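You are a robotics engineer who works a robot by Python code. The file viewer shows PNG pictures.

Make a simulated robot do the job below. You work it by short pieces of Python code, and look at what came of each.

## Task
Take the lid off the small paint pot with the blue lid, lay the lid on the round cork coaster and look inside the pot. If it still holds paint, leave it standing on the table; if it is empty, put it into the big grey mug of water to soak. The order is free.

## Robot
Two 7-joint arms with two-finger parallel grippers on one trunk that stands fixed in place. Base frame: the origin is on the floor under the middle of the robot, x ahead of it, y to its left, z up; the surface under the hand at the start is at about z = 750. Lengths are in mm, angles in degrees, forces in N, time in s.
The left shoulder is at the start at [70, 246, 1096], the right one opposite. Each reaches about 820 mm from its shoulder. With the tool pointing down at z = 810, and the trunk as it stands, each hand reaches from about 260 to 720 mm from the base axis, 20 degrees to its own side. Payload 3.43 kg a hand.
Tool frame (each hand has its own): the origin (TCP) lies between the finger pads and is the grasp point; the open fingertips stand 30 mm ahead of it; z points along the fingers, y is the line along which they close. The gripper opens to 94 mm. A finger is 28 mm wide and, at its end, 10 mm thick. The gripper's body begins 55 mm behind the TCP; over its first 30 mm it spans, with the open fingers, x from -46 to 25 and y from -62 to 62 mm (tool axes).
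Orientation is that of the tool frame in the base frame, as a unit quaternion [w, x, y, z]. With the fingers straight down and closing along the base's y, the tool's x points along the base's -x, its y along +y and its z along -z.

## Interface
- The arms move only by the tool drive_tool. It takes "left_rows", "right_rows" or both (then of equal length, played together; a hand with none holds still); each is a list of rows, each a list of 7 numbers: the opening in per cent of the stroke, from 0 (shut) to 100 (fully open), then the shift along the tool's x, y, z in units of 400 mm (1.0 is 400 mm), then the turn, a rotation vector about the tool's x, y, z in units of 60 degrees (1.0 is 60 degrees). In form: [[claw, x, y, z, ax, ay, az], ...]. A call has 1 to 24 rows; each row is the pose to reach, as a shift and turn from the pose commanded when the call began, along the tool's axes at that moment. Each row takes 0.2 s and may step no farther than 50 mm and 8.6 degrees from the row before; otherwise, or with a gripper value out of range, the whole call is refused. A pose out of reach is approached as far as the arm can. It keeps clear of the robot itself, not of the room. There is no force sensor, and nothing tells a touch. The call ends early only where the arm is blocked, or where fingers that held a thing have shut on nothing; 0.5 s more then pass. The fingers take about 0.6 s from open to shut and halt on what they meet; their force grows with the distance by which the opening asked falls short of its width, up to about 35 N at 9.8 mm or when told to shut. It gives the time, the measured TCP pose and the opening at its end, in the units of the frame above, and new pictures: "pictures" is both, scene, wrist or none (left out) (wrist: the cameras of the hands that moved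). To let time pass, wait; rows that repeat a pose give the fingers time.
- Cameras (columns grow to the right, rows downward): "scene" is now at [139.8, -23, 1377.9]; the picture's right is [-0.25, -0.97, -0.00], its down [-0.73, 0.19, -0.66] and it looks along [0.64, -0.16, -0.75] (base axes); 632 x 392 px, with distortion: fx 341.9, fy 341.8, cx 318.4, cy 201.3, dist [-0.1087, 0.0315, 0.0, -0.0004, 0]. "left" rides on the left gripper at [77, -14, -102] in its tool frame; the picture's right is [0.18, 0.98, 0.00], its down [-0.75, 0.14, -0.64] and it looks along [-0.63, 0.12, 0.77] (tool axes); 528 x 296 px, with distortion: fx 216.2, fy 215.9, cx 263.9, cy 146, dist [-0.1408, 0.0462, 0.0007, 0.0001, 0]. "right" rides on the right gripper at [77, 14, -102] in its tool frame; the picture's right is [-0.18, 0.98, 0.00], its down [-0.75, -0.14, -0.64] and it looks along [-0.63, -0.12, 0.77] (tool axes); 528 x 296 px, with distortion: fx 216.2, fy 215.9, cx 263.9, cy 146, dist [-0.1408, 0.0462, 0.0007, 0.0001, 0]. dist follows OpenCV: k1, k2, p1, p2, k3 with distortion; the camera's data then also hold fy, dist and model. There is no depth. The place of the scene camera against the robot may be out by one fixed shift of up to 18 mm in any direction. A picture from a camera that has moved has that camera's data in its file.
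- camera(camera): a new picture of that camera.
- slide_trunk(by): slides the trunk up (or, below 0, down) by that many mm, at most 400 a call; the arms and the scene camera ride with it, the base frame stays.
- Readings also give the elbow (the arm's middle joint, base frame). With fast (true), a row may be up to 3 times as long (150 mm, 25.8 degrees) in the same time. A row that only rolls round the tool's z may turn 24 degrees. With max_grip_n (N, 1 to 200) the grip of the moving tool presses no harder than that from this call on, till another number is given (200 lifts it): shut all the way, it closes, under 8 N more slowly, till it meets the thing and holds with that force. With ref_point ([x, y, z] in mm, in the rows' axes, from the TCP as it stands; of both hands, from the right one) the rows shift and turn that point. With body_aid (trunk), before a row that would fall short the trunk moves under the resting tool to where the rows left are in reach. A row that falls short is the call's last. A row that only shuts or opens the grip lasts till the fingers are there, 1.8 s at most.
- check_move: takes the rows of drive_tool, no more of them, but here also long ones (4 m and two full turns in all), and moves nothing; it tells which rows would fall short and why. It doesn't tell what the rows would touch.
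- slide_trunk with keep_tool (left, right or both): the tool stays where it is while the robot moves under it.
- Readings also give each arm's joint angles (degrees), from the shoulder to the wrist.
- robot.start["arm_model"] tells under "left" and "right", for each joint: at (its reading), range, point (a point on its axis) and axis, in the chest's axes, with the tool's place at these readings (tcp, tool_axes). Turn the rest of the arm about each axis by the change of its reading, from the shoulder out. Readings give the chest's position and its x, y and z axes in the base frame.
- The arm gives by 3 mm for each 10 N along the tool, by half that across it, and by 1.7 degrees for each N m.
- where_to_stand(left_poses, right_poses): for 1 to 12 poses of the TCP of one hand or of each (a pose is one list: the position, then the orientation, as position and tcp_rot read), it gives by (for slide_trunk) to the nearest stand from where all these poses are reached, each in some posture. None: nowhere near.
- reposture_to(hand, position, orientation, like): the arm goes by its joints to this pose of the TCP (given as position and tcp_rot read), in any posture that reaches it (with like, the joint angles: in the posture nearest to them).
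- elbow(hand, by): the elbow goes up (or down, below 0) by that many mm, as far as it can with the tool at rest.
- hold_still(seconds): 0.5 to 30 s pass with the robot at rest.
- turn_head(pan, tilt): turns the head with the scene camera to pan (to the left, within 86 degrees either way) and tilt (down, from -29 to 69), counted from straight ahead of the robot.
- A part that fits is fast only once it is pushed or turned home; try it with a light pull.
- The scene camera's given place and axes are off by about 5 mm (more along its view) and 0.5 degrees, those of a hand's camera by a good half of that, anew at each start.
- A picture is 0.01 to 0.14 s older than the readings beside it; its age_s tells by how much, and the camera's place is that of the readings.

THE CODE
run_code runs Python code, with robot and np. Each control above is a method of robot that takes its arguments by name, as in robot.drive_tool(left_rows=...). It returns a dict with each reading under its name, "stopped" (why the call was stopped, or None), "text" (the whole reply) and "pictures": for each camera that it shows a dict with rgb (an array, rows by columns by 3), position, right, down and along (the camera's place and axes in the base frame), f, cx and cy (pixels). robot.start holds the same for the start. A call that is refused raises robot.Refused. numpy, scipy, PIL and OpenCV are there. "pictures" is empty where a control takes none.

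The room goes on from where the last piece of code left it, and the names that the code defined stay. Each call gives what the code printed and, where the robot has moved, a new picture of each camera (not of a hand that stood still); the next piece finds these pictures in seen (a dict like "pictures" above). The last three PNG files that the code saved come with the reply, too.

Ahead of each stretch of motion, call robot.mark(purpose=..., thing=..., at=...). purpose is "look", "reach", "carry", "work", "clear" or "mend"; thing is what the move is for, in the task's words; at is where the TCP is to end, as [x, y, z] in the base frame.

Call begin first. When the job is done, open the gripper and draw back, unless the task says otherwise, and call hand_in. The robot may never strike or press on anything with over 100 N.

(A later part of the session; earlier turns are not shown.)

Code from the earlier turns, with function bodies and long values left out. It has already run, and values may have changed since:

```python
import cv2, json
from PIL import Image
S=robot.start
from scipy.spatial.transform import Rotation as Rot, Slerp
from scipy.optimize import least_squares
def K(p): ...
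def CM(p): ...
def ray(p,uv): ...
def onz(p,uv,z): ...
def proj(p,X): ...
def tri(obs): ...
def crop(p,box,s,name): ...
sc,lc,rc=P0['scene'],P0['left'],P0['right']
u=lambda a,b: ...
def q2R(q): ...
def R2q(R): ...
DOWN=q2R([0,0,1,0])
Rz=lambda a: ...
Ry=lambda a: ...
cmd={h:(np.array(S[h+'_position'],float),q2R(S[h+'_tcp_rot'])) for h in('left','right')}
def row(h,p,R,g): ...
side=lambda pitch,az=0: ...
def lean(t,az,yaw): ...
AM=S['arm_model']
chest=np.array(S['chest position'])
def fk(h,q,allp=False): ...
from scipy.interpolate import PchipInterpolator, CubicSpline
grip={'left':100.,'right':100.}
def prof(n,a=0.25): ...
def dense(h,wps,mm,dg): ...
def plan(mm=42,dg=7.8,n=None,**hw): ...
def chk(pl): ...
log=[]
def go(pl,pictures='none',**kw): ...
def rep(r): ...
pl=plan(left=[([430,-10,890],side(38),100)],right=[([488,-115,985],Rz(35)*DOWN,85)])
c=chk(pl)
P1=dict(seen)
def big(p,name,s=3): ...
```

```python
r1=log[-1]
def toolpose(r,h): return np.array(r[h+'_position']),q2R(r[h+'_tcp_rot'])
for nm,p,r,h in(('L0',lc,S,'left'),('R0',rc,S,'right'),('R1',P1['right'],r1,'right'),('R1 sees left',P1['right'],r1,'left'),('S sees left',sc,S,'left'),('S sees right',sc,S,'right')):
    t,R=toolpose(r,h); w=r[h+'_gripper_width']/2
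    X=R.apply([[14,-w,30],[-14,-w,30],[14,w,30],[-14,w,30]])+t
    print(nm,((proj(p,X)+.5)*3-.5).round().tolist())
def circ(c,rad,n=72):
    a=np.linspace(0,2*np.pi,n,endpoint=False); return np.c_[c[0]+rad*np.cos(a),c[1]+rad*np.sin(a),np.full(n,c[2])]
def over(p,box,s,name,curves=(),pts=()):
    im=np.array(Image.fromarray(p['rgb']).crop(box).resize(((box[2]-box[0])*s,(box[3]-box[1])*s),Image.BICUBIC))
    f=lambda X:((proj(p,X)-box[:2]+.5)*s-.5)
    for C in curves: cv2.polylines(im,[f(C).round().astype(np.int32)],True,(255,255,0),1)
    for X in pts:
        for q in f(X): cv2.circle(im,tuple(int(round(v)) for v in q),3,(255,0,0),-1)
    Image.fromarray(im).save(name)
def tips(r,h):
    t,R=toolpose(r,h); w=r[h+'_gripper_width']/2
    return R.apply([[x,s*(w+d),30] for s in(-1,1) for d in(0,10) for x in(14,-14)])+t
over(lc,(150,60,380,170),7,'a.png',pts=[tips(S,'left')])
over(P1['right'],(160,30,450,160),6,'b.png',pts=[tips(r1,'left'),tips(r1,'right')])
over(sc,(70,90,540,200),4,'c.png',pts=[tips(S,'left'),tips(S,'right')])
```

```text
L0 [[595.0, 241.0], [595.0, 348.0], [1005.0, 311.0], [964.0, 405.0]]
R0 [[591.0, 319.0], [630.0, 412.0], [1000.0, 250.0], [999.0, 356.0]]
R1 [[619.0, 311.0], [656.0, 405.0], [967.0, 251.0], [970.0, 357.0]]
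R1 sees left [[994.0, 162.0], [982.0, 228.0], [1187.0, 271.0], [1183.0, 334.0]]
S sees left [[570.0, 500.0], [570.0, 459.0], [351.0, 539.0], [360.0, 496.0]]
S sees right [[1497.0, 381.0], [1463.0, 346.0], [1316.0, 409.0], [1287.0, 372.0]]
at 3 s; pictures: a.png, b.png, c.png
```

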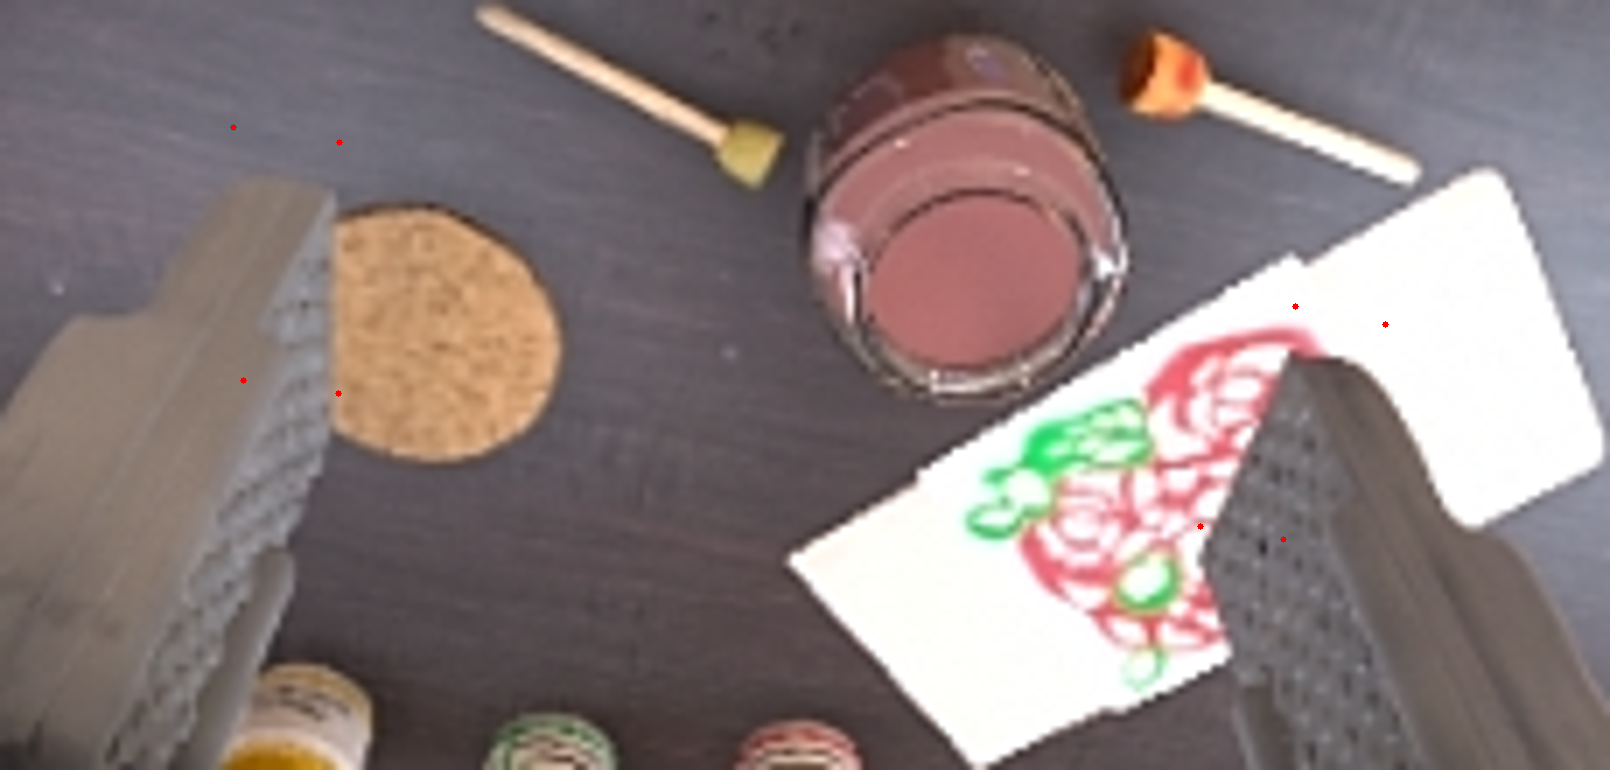

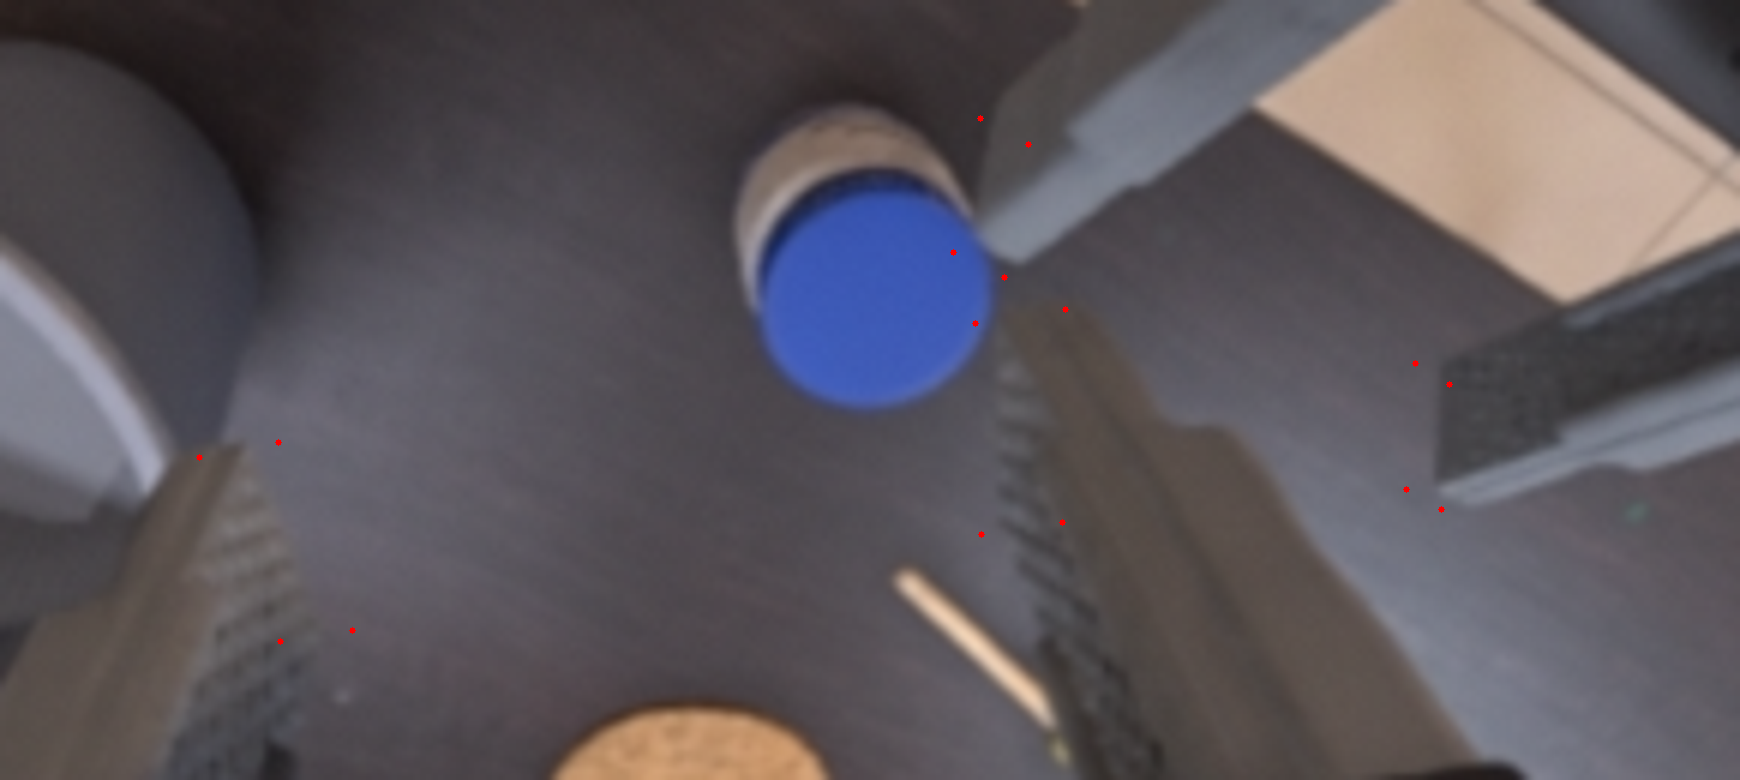

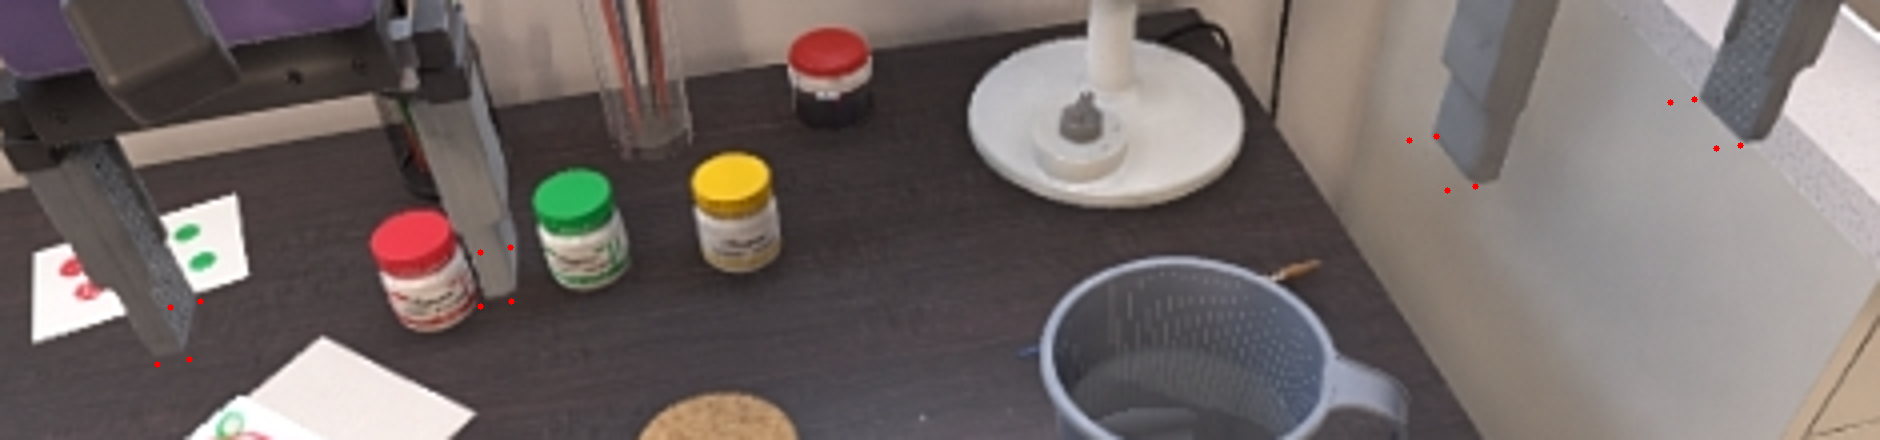

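```python
from scipy.ndimage import map_coordinates, gaussian_filter1d
V={'S0':('scene',sc),'L0':('left',lc),'R0':('right',rc),'L1':('left',P1['left']),'R1':('right',P1['right'])}
RD={'S0':S,'L0':S,'R0':S,'L1':r1,'R1':r1}
cu=lambda a,b,x0,y0,s:((a+.5)/s-.5+x0,(b+.5)/s-.5+y0)
PT={ # name:(on table?, obs)
 'speck':(1,{'S0':cu(922,417,70,90,4),'L0':cu(58,288,150,60,7),'R1':cu(343,695,160,30,6),'L1':cu(173,573,185,0,10)}),
 'speck2':(1,{'S0':u(611,650),'L0':cu(729,351,150,60,7),'R1':u(959,523)}),
 'g1':(1,{'S0':u(1082,790),'R0':u(956,84),'R1':u(626,44)}),
 'g2':(1,{'S0':u(449,954),'L0':u(991,61),'R1':cu(1635,512,160,30,6),'L1':u(1566,109)}),
 'pc1':(1,{'S0':u(566,580),'L0':u(788,420),'R0':u(1332,364),'L1':u(974,271)}),
 'pc2':(1,{'S0':u(452,522),'L0':u(869,510),'R0':u(1395,426)}),
 'red':(1,{'L0':u(1349,354),'R1':u(1434,611)}),
 'dab':(0,{'S0':u(745,734),'L0':u(656,185),'R0':u(1250,186),'L1':u(872,139),'R1':u(931,378)}),
 'tag':(0,{'S0':u(1262,760),'R0':u(766,102)}),
 'corner':(1,{'S0':u(1435,775),'R0':u(585,69)})}
# fingertip inner corners: view, hand, sx, sy, uv
FT=[('L0','left',1,-1,cu(334,190,150,60,7)),('L0','left',-1,-1,cu(331,435,150,60,7)),('L0','left',1,1,cu(1291,350,150,60,7)),('L0','left',-1,1,cu(1200,560,150,60,7)),
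 ('R0','right',1,-1,u(574,319)),('R0','right',-1,-1,u(616,410)),('R1','right',1,-1,cu(243,444,160,30,6)),('R1','right',-1,-1,cu(321,630,160,30,6)),('R1','right',1,1,cu(996,312,160,30,6)),
 ('R1','left',1,1,cu(1443,362,160,30,6)),('R1','left',-1,1,cu(1436,490,160,30,6)),('R1','left',-1,-1,cu(1020,265,160,30,6)),
 ('S0','right',1,-1,cu(1745,143,70,90,4)),('S0','right',-1,-1,cu(1700,97,70,90,4)),('S0','right',1,1,cu(1499,181,70,90,4)),('S0','left',1,1,cu(186,352,70,90,4)),('S0','left',-1,1,cu(196,297,70,90,4)),('S0','left',1,-1,cu(487,298,70,90,4))]
SCR=[('L0','left',0,-1,u(456,578)),('L0','left',1,-1,u(633,602)),('L0','left',1,1,u(1033,641)),('L0','left',0,1,u(1169,651)),
 ('R0','right',0,-1,u(383,669)),('R0','right',1,-1,u(538,660)),('R0','right',1,1,u(1000,613)),('R0','right',0,1,u(1202,584))]
def edges(p,c,rad,chan,rng=3.5,n=48,thr=8):
    im=p['rgb'].astype(float); I=chan(im); U=proj(p,circ(c,rad,n)); out=[]
    for i in range(n):
        t=U[(i+1)%n]-U[i-1]; nn=np.array([t[1],-t[0]]); nn/=np.linalg.norm(nn)
        if nn@(U[i]-U.mean(0))<0: nn=-nn
        s=np.arange(-rng,rng+.01,.1); Q=U[i]+s[:,None]*nn
        if Q.min()<0 or Q[:,0].max()>I.shape[1]-1 or Q[:,1].max()>I.shape[0]-1: continue
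        g=-gaussian_filter1d(map_coordinates(I,[Q[:,1],Q[:,0]],order=3),4,order=1)*10; k=g.argmax()
        if g[k]>thr and 3<k<len(s)-4: out.append(Q[k])
    return np.array(out)
def fitc(p,E,z):
    X=np.array([onz(p,e,z) for e in E]); f=lambda v:np.linalg.norm(X[:,:2]-v[:2],axis=1)-v[2]
    s=least_squares(f,[*X[:,:2].mean(0),30],loss='cauchy',f_scale=.6); return s.x,np.abs(f(s.x))
def track(p,c,rad,chan,tol=1.5):
    c=np.array(c,float)
    for rng in(4,2.5,1.8):
        E=edges(p,c,rad,chan,rng); x,res=fitc(p,E,c[2]); c[:2]=x[:2]; rad=x[2]
    return E[res<tol],x
blue=lambda im:im[...,2]-0.5*im[...,0]; cork=lambda im:im[...,0]-0.3*im[...,2]
CI={'lid':{},'coaster':{}}
for v,uv in dict(S0=u(866,772),L0=u(517,39),R0=u(1219,86),L1=u(678,148),R1=u(917,240)).items():
    E,x=track(V[v][1],onz(V[v][1],uv,816),25,blue);CI['lid'][v]=E;print(v,len(E),x)
for v,uv in dict(S0=u(746,610),L1=u(806,209),R1=u(824,494)).items():
    E,x=track(V[v][1],onz(V[v][1],uv,759),50,cork,2.5);CI['coaster'][v]=E;print(v,len(E),x)
cams=['scene','left','right']
def corr(p,d):
    M=CM(p); U_,_,Vt=np.linalg.svd(M); M=U_@Vt; M2=M@Rot.from_rotvec(d[3:],degrees=True).as_matrix(); q=dict(p); q['position']=p['position']+M@d[:3]; q['right'],q['down'],q['along']=M2.T; return q
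def rays(p,E):
    x=cv2.undistortPointsIter(np.array(E,float)[:,None],K(p),np.array(p['dist']),None,None,(3,100,1e-8))[:,0]
    return np.c_[x,np.ones(len(x))]@CM(p).T
def BA(C0):
    names=list(PT); cn=list(CI)
    x0=np.r_[np.zeros(18),753,[14,0,29],[25,45,22,-65],np.ravel([C0[c] for c in cn]),np.ravel([tri([(V[v][1],uv) for v,uv in PT[n][1].items()])[0] for n in names]),np.zeros(6*len(V))]
    def f(x,show=False):
        d=dict(zip(cams,x[:18].reshape(3,6))); zt=x[18]; ft=x[19:22]; sr=x[22:26]; C=x[26:26+4*len(cn)].reshape(-1,4); k=26+4*len(cn); X=x[k:k+3*len(names)].reshape(-1,3); e=x[k+3*len(names):].reshape(-1,6)
        W={v:corr(p,d[c]+ee) for (v,(c,p)),ee in zip(V.items(),e)}
        R=[d['scene']/[8,8,9,.4,.4,.4],d['left']/[2,2,3,.3,.3,.3],d['right']/[2,2,3,.3,.3,.3],(ft-[14,0,29.5])/[.5,.5,1.5],(e/[.3,.3,.3,.07,.07,.07]).ravel()]
        for n,Xi in zip(names,X):
            if PT[n][0]: R.append([(Xi[2]-zt)/.5])
            for v,uv in PT[n][1].items():
                R.append((proj(W[v],Xi)[0]-uv)/.5)
                if show and np.abs(R[-1]).max()>2: print(n,v,R[-1])
        for v,h,sx,sy,uv in FT:
            t,Rr=toolpose(RD[v],h); w=RD[v][h+'_gripper_width']/2
            R.append((proj(W[v],Rr.apply([sx*ft[0],sy*(w+ft[1]),ft[2]])+t)[0]-uv)/.8)
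            if show and np.abs(R[-1]).max()>2: print(v,h,sx,sy,R[-1])
        for v,h,i,sy,uv in SCR:
            t,Rr=toolpose(RD[v],h); R.append((proj(W[v],Rr.apply([sr[0],sy*sr[1+i],sr[3]])+t)[0]-uv)/.8)
            if show and np.abs(R[-1]).max()>2: print('screw',v,i,sy,R[-1])
        for c,Ci in zip(cn,C):
            for v,E in CI[c].items():
                D=rays(W[v],E); o=W[v]['position']; Y=o+D*((Ci[2]-o[2])/D[:,2])[:,None]
                dd=Y[:,:2]-Ci[:2]; nr=np.linalg.norm(dd,axis=1); un=dd/nr[:,None]; Z=np.c_[Ci[:2]+un*Ci[3],np.full(len(E),Ci[2])]
                a=proj(W[v],Z); b=proj(W[v],Z+np.c_[-un[:,1],un[:,0],0*nr]*.1)-a; b/=np.linalg.norm(b,axis=1)[:,None]
                R.append(((E-a)[:,0]*b[:,1]-(E-a)[:,1]*b[:,0])/1.0)
                if show: print(c,v,'rms px',np.sqrt(np.mean(R[-1]**2)).round(2))
        if show: print(d,'\ntable',zt,'tip',ft,'screw',sr,dict(zip(cn,C)))
        return np.concatenate(R)
    s=least_squares(f,x0,loss='soft_l1',f_scale=1.5,max_nfev=25); f(s.x,True)
    sd=np.sqrt(np.diag(np.linalg.inv(s.jac.T@s.jac))); print('sd',sd[18:34])
    return dict(zip(cams,s.x[:18].reshape(3,6))),dict(zip(cn,s.x[26:26+4*len(cn)].reshape(-1,4))),s.x[18]
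DC,CC,ZT=BA({'lid':[497,-50,816,25],'coaster':[702,8,759,50]})
```

```text
S0 48 [494.55 -52.52  24.92]
L0 34 [503.37 -48.85  25.68]
R0 48 [494.65 -50.32  25.33]
L1 48 [502.11 -49.04  24.98]
R1 48 [496.77 -51.7   25.4 ]
S0 48 [703.74   7.92  49.78]
L1 47 [713.19   9.55  50.21]
R1 48 [706.83   7.53  50.19]
lid S0 rms px 0.2
lid L0 rms px 0.48
lid R0 rms px 0.21
lid L1 rms px 0.25
lid R1 rms px 0.21
coaster S0 rms px 0.17
coaster L1 rms px 0.17
coaster R1 rms px 0.17
{'scene': array([-5.26,  0.81,  8.56,  0.1 ,  0.04, -0.13]), 'left': array([-0.7 , -2.94, -2.51,  0.21,  0.33,  0.06]), 'right': array([ 0.19, -0.62,  7.73, -0.08,  0.19,  0.09])} 
table 748.8331544496978 tip [13.66  0.68 29.12] screw [ 23.92  39.65  21.73 -63.63] {'lid': array([499.86, -49.47, 811.84,  25.13]), 'coaster': array([709.26,  10.57, 754.17,  49.89])}
sd [1.1  0.21 0.26 0.68 0.97 0.73 0.42 1.   0.54 0.37 0.69 0.12 1.25 0.79 1.13 0.28]
at 3 s; pictures: none, as the robot has not moved
```

```python
W={v:corr(p,DC[c]) for v,(c,p) in V.items()}
L=CC['lid']
rings=[circ([L[0],L[1],z],r_) for z,r_ in((L[2],L[3]),(L[2]-12,25.3),(L[2]-16,25.3),(ZT+38,28),(ZT+3,28))]
over(W['L1'],(185,0,285,70),12,'a.png',rings); over(W['R0'],(370,0,430,55),14,'b.png',rings)
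# mug
E_s=[u(*q) for q in[(990,533),(1020,483),(1090,463),(1165,481),(1211,545),(1180,603),(1110,622),(1030,596)]]
E_r=[u(*q) for q in[(172,263),(215,178),(310,149),(420,180),(520,262),(200,355),(300,450),(420,497)]]
E_l=[u(*q) for q in[(20,29),(120,57),(220,136),(289,260),(230,324),(120,296),(30,228)]]
for z in(880,890,900,910): print(z,fitc(W['S0'],E_s,z)[0],fitc(W['R1'],E_r,z)[0],fitc(W['L0'],E_l,z)[0])
print('edge',onz(W['R1'],u(860,0),ZT),onz(W['R1'],u(1584,437),ZT),onz(W['R1'],u(1112,147),ZT))
print('mug base',onz(W['S0'],u(1085,718),ZT),onz(W['R1'],u(609,220),ZT),onz(W['R1'],u(500,111),ZT))
for pitch,az in((10,0),(12,-15),(15,-25)):
    R=side(pitch,az); ax=np.array([L[0],L[1],770])
    print(pitch,az,robot.check_move(left_rows=[row('left',ax-R.apply([0,0,75]),R,100),row('left',ax-R.apply([0,0,14]),R,100)],right_rows=[row('right',[L[0],L[1],890],Rz(45)*DOWN,75),row('right',[L[0],L[1],831],Rz(45)*DOWN,75)])['text'])
```

```text
880 [ 601.6  -237.83   75.68] [ 601.59 -237.19   77.23] [ 597.11 -239.59   75.85]
890 [ 592.32 -233.38   74.14] [ 592.59 -232.68   73.39] [ 592.53 -231.17   73.87]
900 [ 583.04 -228.92   72.6 ] [ 583.58 -228.18   69.54] [ 587.45 -221.21   71.59]
910 [ 573.75 -224.46   71.06] [ 574.58 -223.68   65.7 ] [ 582.38 -211.25   69.31]
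edge [ 429.25 -108.86  748.83] [427.37 503.11 748.83] [430.16  36.77 748.83]
mug base [ 545.78 -220.09  748.83] [ 575.57 -182.44  748.83] [ 541.81 -248.21  748.83]
10 0 every row is in reach
12 -15 every row is in reach
15 -25 every row is in reach
at 3 s; pictures: scene, a.png, b.png
```

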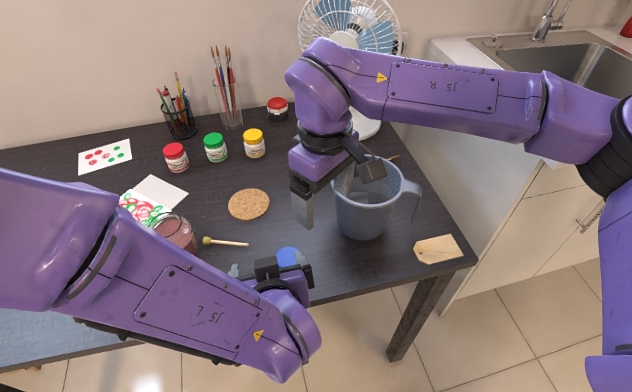

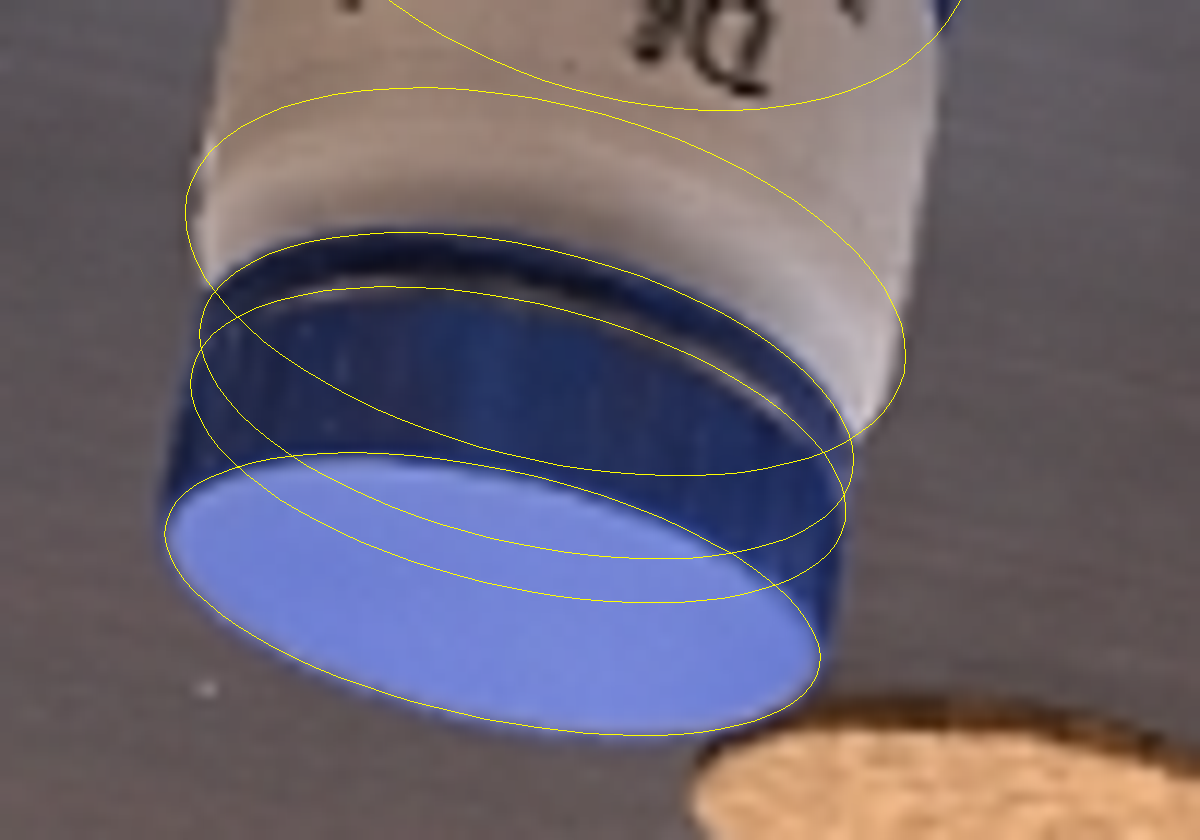

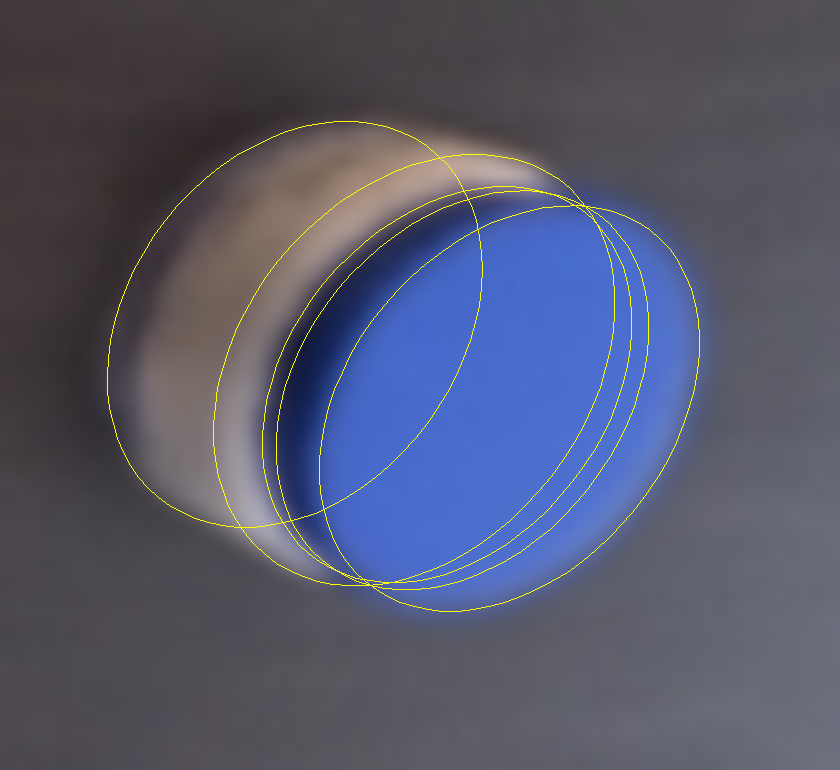

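```python
RL=side(12,-15); AX=np.array([L[0],L[1],770.5])
pl=plan(mm=30,dg=6,left=[(AX-RL.apply([0,0,72])+[0,0,3],RL,85)],right=[([L[0],L[1],885],Rz(48)*DOWN,70)])
c=chk(pl);print(len(pl['left']),c)
if c.startswith('every'):
    robot.mark(purpose='reach',thing='small paint pot with the blue lid',at=(AX-RL.apply([0,0,14])).tolist())
    r2=go(pl)
```

```text
7 every row is in reach
t 5.0 stopped None chest [-0.2, -0.5, 1096.6]
  left [432.5, -30.1, 788.0] err [ 0.66  1.14 -0.47] rot [ 0.04 -0.21  0.11] w 80.0 q [86.8, 2.4, 42.4, 112.5, -148.0, -115.6, 172.2] elbow [358.4, 240.4, 1058.6]
  right [500.0, -50.5, 887.6] err [ 0.14 -1.03  2.6 ] rot [-0.    0.    0.05] w 66.3 q [95.3, 25.3, 80.5, 93.0, 63.9, 99.4, 168.3] elbow [343.1, -343.6, 1118.3]
at 5 s; pictures: scene, right, left
```

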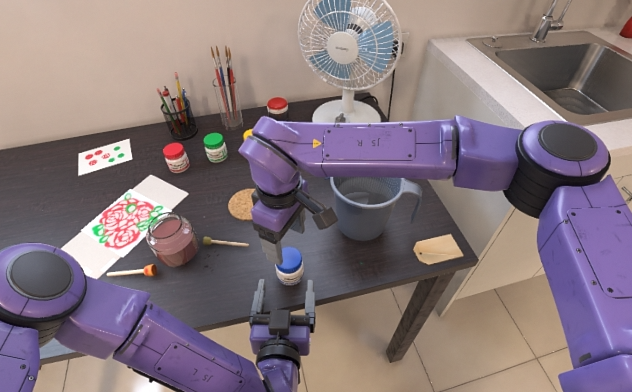

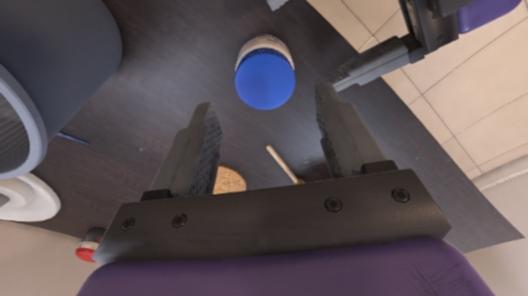

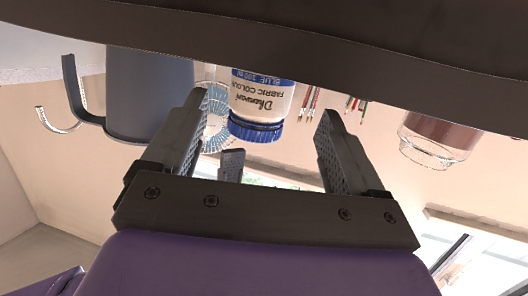

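```python
P2=dict(seen)
V.update(L2=('left',P2['left']),R2=('right',P2['right'])); RD.update(L2=r2,R2=r2)
W={v:corr(p,DC[c]) for v,(c,p) in V.items()}
E,x=track(W['R2'],L[:3],25.2,blue);print(len(E),x); CI['lid']['R2']=E
for v in V:
    h=V[v][0]
    if h!='scene':
        t,R=toolpose(RD[v],h); print(v,R.inv().apply(V[v][1]['position']-t),'fk-read',fk(h,RD[v][h+'_joint angles'])[0]-chest+[0,0,1096]-t)
rings=[circ([L[0],L[1],z],r_) for z,r_ in((L[2],L[3]),(L[2]-12,25.3),(ZT+38,27.5),(ZT,27.5))]
edge=np.c_[np.full(30,429.5),np.linspace(-200,100,30),np.full(30,ZT)]
over(W['L2'],(170,45,360,185),8,'a.png',rings,[edge,tips(r2,'left'),tips(r2,'right')]); over(W['R2'],(180,0,380,150),8,'b.png',rings,[tips(r2,'left'),tips(r2,'right')])
```

```text
48 [499.13 -49.1   25.35]
L0 [  76.01  -14.8  -102.55] fk-read [0.62 0.33 0.52]
R0 [  78.33   13.04 -102.34] fk-read [-1.29  0.34  0.48]
L1 [  77.05  -12.39 -101.87] fk-read [-0.23  1.52  0.48]
R1 [  77.82   13.41 -103.02] fk-read [-0.03 -0.87  0.95]
L2 [ 76.63 -14.16 -98.87] fk-read [ 0.77  0.55 -0.32]
R2 [  77.39   14.75 -102.  ] fk-read [ 0.14  0.7  -2.09]
at 5 s; pictures: a.png, b.png
```

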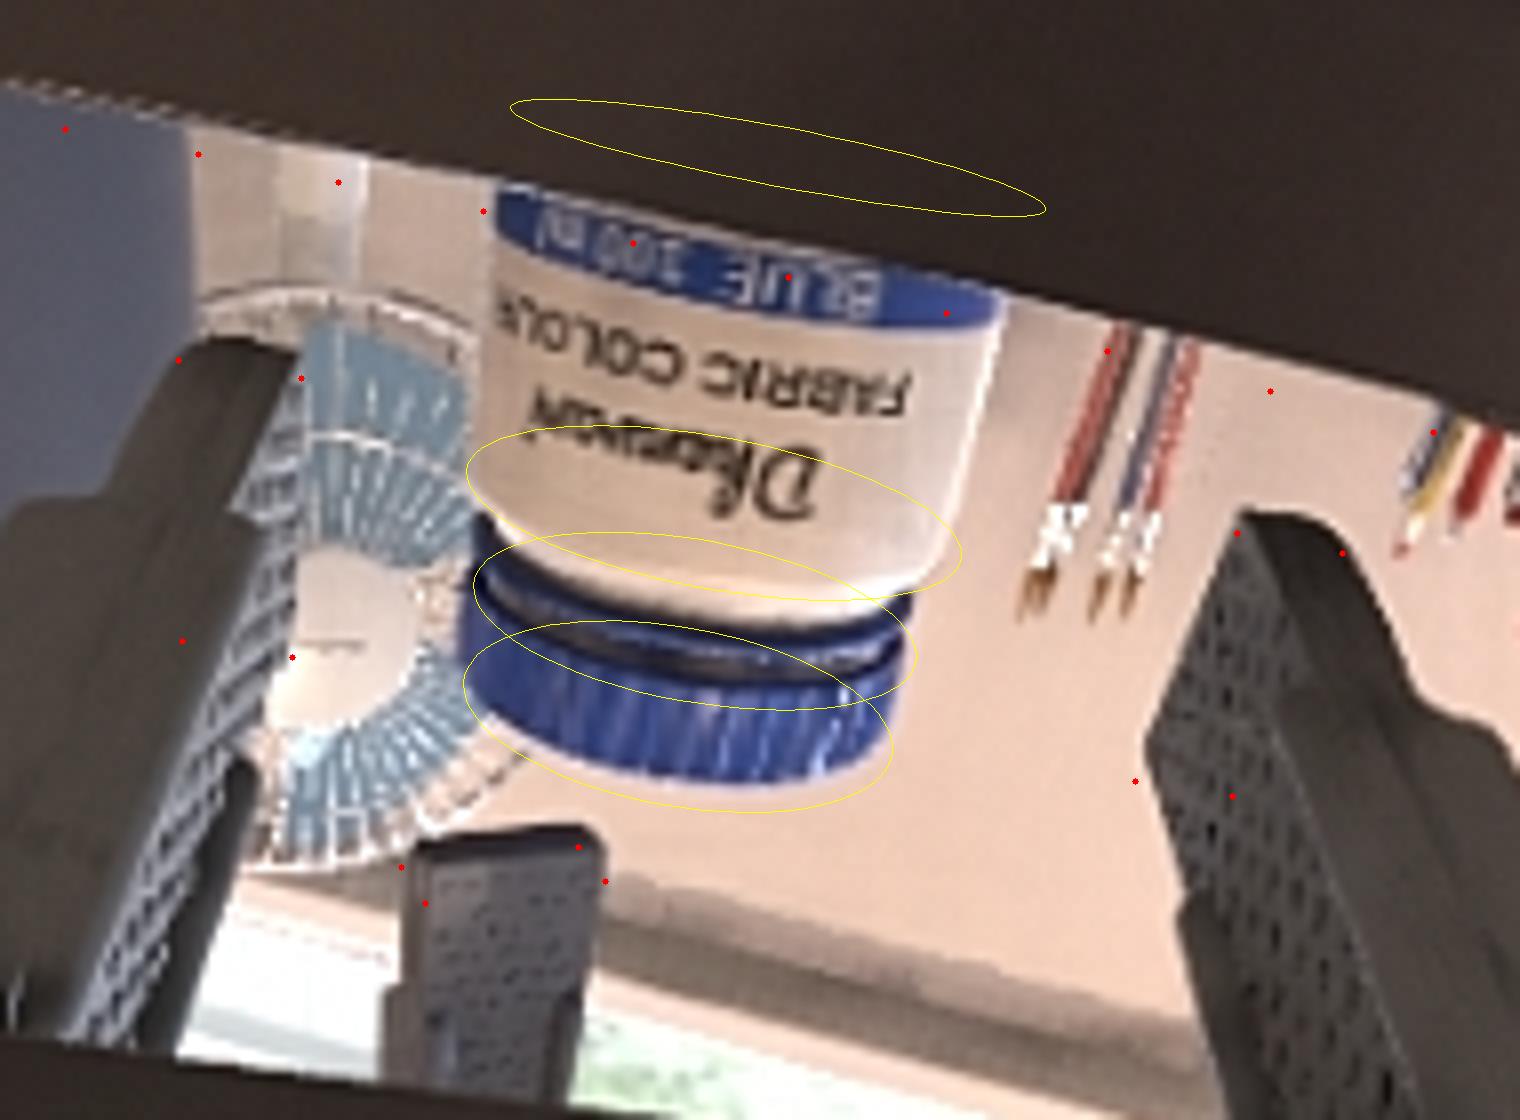

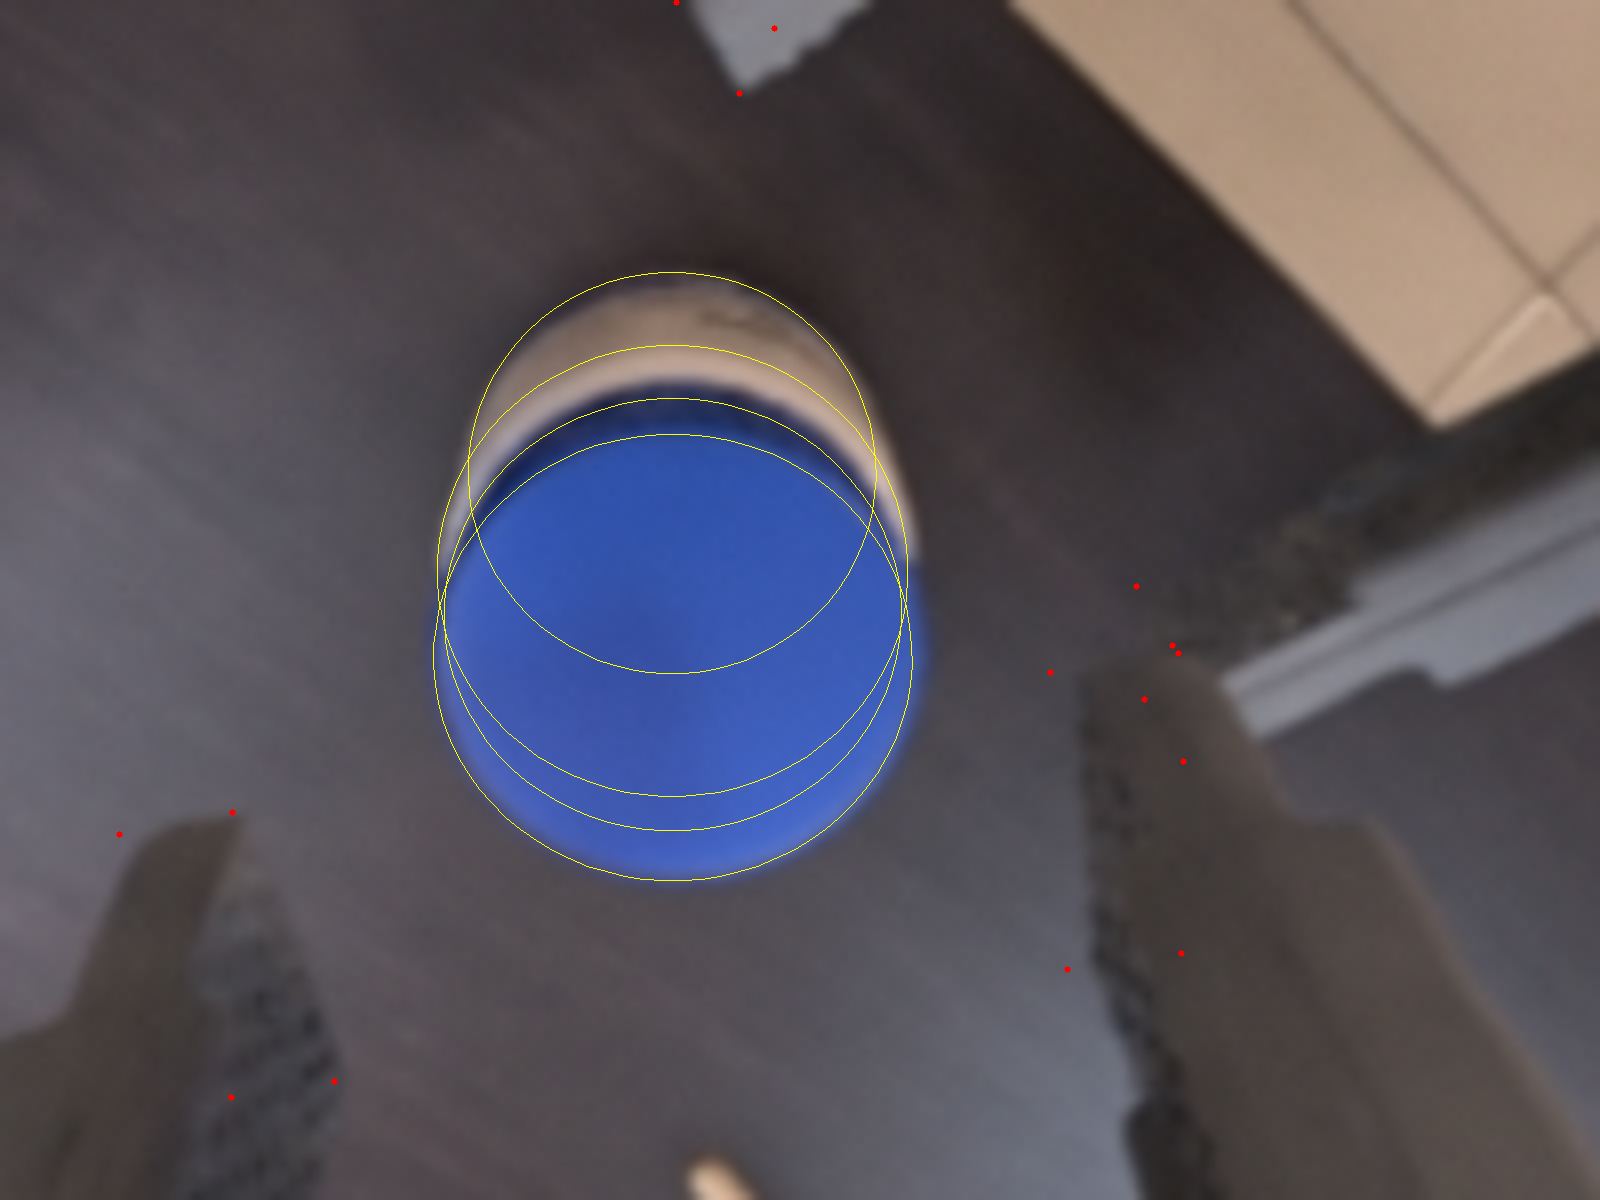

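```python
MO={'left':np.array([77,-14,-102.]),'right':np.array([77,14,-102.])}
CMDS={'L0':toolpose(S,'left'),'R0':toolpose(S,'right'),'L1':(np.array([430,-10,890.]),side(38)),'R1':(np.array([488,-115,985.]),Rz(35)*DOWN),'L2':cmd['left'],'R2':cmd['right']}
RAW=dict(V); RDraw=dict(RD); OFF={}; EST={}
for h in MO:
    o=[]
    for v in CMDS:
        if RAW[v][0]!=h: continue
        t,R=toolpose(RDraw[v],h); a=[t,RAW[v][1]['position']-CMDS[v][1].apply(MO[h]),fk(h,RDraw[v][h+'_joint angles'])[0]-chest+[0,0,1096]]
        EST[v]=np.mean(a,0); o.append(EST[v]-CMDS[v][0]); print(v,o[-1],a[2]-CMDS[v][0])
    OFF[h]=np.mean(o,0)
MR={h:Rot.concatenate([CMDS[v][1].inv()*Rot.from_matrix(CM(RAW[v][1])) for v in CMDS if RAW[v][0]==h]).mean() for h in MO}
def camat(p,h,t,R):
    q=dict(p); q['position']=t+R.apply(MO[h]); q['right'],q['down'],q['along']=(R*MR[h]).as_matrix().T; return q
for i in '012':
    rr=dict(RDraw['L'+i])
    for h,v in(('left','L'+i),('right','R'+i)):
        t=(EST[v]+CMDS[v][0]+OFF[h])/2; rr[h+'_position']=t; rr[h+'_tcp_rot']=R2q(CMDS[v][1]); V[v]=(h,camat(RAW[v][1],h,t,CMDS[v][1]))
    RD['L'+i]=RD['R'+i]=rr
RD['S0']=RD['L0']
CI['lid']['L2']=np.array([cu(a,b,170,45,8) for a,b in[(490,712),(530,738),(580,760),(650,778),(720,786),(790,785),(850,770),(880,745)]])
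FT+=[('R2','right',1,-1,cu(246,815,180,0,8)),('R2','right',-1,-1,cu(346,1070,180,0,8)),('R2','right',1,1,cu(1078,675,180,0,8)),('R2','right',-1,1,cu(1090,960,180,0,8)),('R2','left',-1,-1,cu(742,95,180,0,8)),('L2','right',1,-1,cu(428,870,170,45,8)),('L2','right',-1,-1,cu(607,848,170,45,8))]
DC,CC,ZT=BA(CC); L=CC['lid']
W={v:corr(p,DC[c]) for v,(c,p) in V.items()}
print('edge',onz(W['R1'],u(860,0),ZT),onz(W['R2'],cu(1430,428,180,0,8),ZT))
rings=[circ([L[0],L[1],z],r_) for z,r_ in((L[2],L[3]),(L[2]-12,25.3),(ZT+38,27.5),(ZT,27.5))]
edge=np.c_[np.full(30,429.5),np.linspace(-200,100,30),np.full(30,ZT)]
over(W['L2'],(170,45,360,185),8,'a.png',rings,[edge,tips(RD['L2'],'left'),tips(RD['L2'],'right')])
```

```text
L0 [ 0.54 -0.16  0.36] [0.62 0.33 0.52]
L1 [ 1.15 -0.89  0.55] [ 0.97 -0.38  0.98]
L2 [ 1.97  0.94 -0.81] [ 1.43  1.69 -0.79]
R0 [-0.87 -0.2   0.28] [-1.29  0.34  0.48]
R1 [-0.64  0.01  0.12] [-0.63 -0.27  0.35]
R2 [-0.07 -0.75  1.9 ] [ 0.27 -0.34  0.51]
lid S0 rms px 0.22
lid L0 rms px 0.46
lid R0 rms px 0.2
lid L1 rms px 0.27
lid R1 rms px 0.22
lid R2 rms px 0.19
lid L2 rms px 0.29
coaster S0 rms px 0.16
coaster L1 rms px 0.16
coaster R1 rms px 0.17
{'scene': array([-5.09,  0.81,  8.12,  0.12,  0.08, -0.07]), 'left': array([-1.41, -1.49, -2.83,  0.29,  0.31,  0.04]), 'right': array([-0.71, -0.73,  6.43, -0.12,  0.15,  0.18])} 
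table 750.1106972284413 tip [13.66  0.77 29.5 ] screw [ 23.86  39.69  21.75 -64.03] {'lid': array([499.43, -50.09, 812.87,  25.16]), 'coaster': array([709.12,   9.94, 754.83,  49.91])}
sd [1.01 0.18 0.21 0.47 0.94 0.72 0.41 0.88 0.31 0.26 0.55 0.11 1.11 0.69 1.02 0.28]
edge [ 428.85 -109.18  750.11] [430.49  24.3  750.11]
at 5 s; pictures: a.png
```

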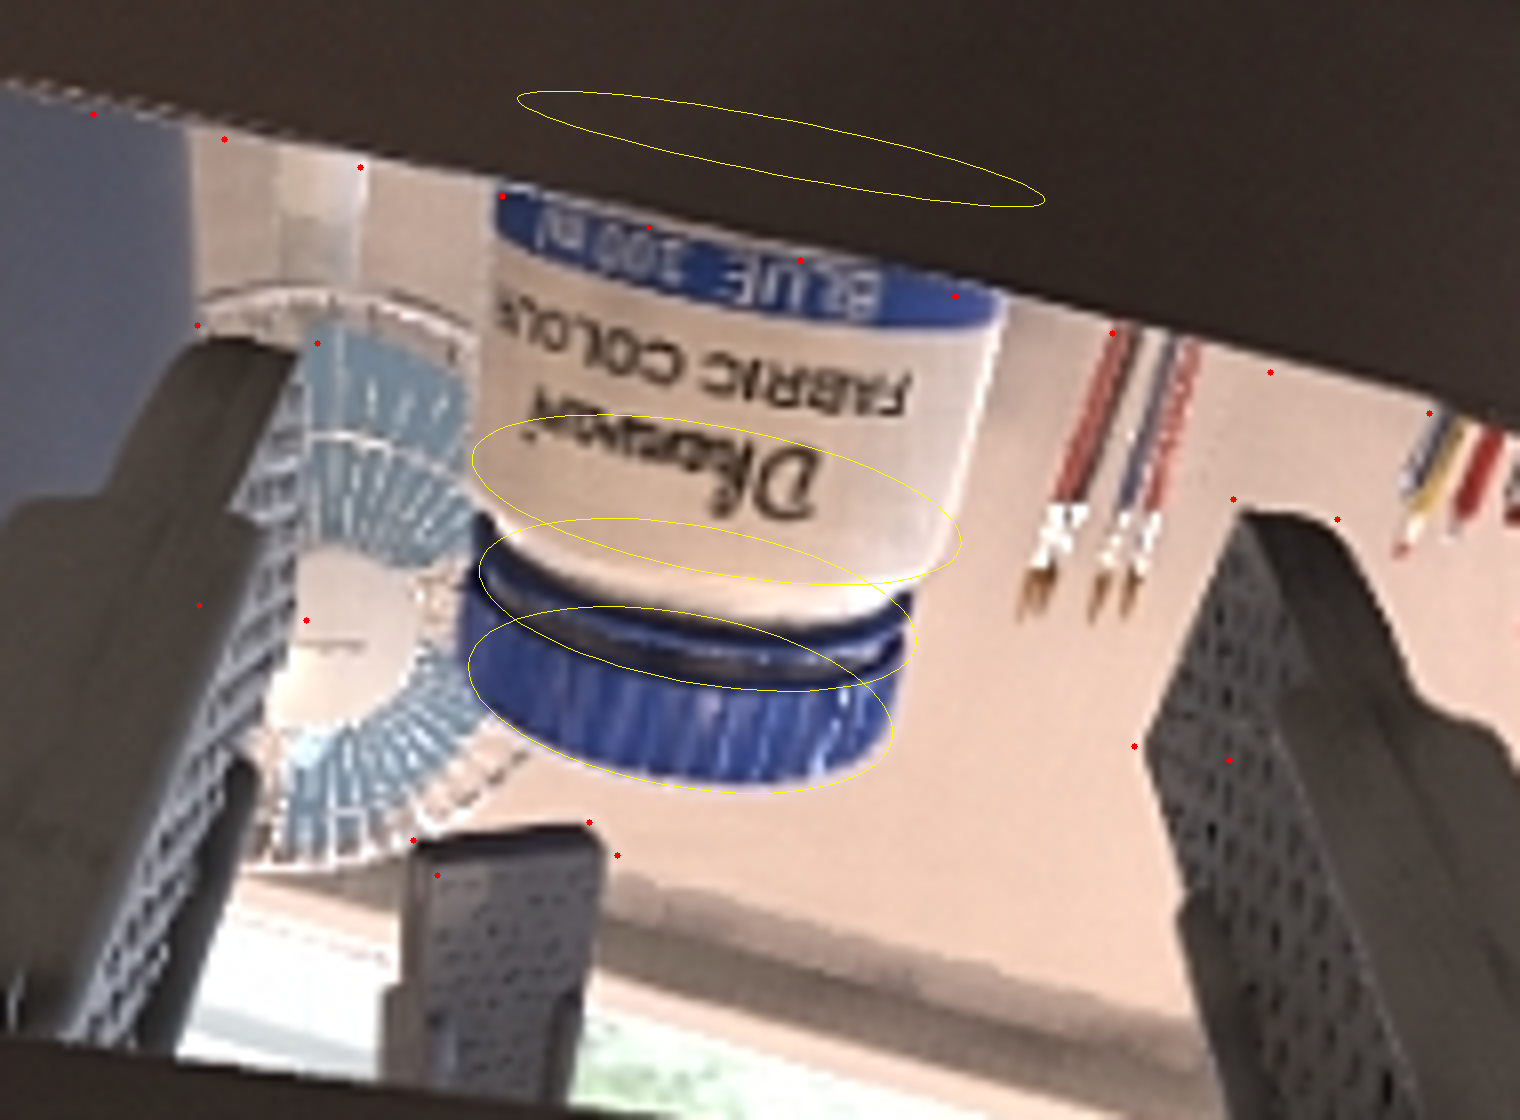

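```python
for h in cmd: cmd[h]=(cmd[h][0]+OFF[h],cmd[h][1])
AX=np.array([L[0],L[1],771.]); PL=AX-RL.apply([0,0,14]); PR=np.array([L[0],L[1],831.3]); RR=Rz(48)*DOWN
pl=plan(mm=16,left=[(PL,RL,78)],right=[(PR,RR,66)])
pl['left'].append((PL,RL,0)); pl['right'].append((PR,RR,66))
c=chk(pl);print(len(pl['left']),c)
if c.startswith('every'):
    robot.mark(purpose='reach',thing='small paint pot and its blue lid',at=PR.tolist())
    r3=go(pl,'wrist')
    big(r3['pictures']['left'],'a.png');big(r3['pictures']['right'],'b.png')
```

```text
6 every row is in reach
t 7.2 stopped None chest [-0.2, -0.5, 1096.6]
  left [486.4, -45.8, 774.9] err [0.2  0.74 0.99] rot [ 0.11 -0.22  0.02] w 51.3 q [88.5, -1.9, 40.3, 101.4, -151.0, -102.8, 169.9] elbow [359.2, 216.7, 1068.6]
  right [499.1, -50.9, 831.5] err [-0.33 -0.81  0.2 ] rot [0.   0.   0.05] w 62.9 q [89.5, 24.6, 78.6, 91.6, 61.1, 93.8, 170.9] elbow [344.0, -337.7, 1089.8]
at 7 s; pictures: scene, right, left, a.png, b.png
```

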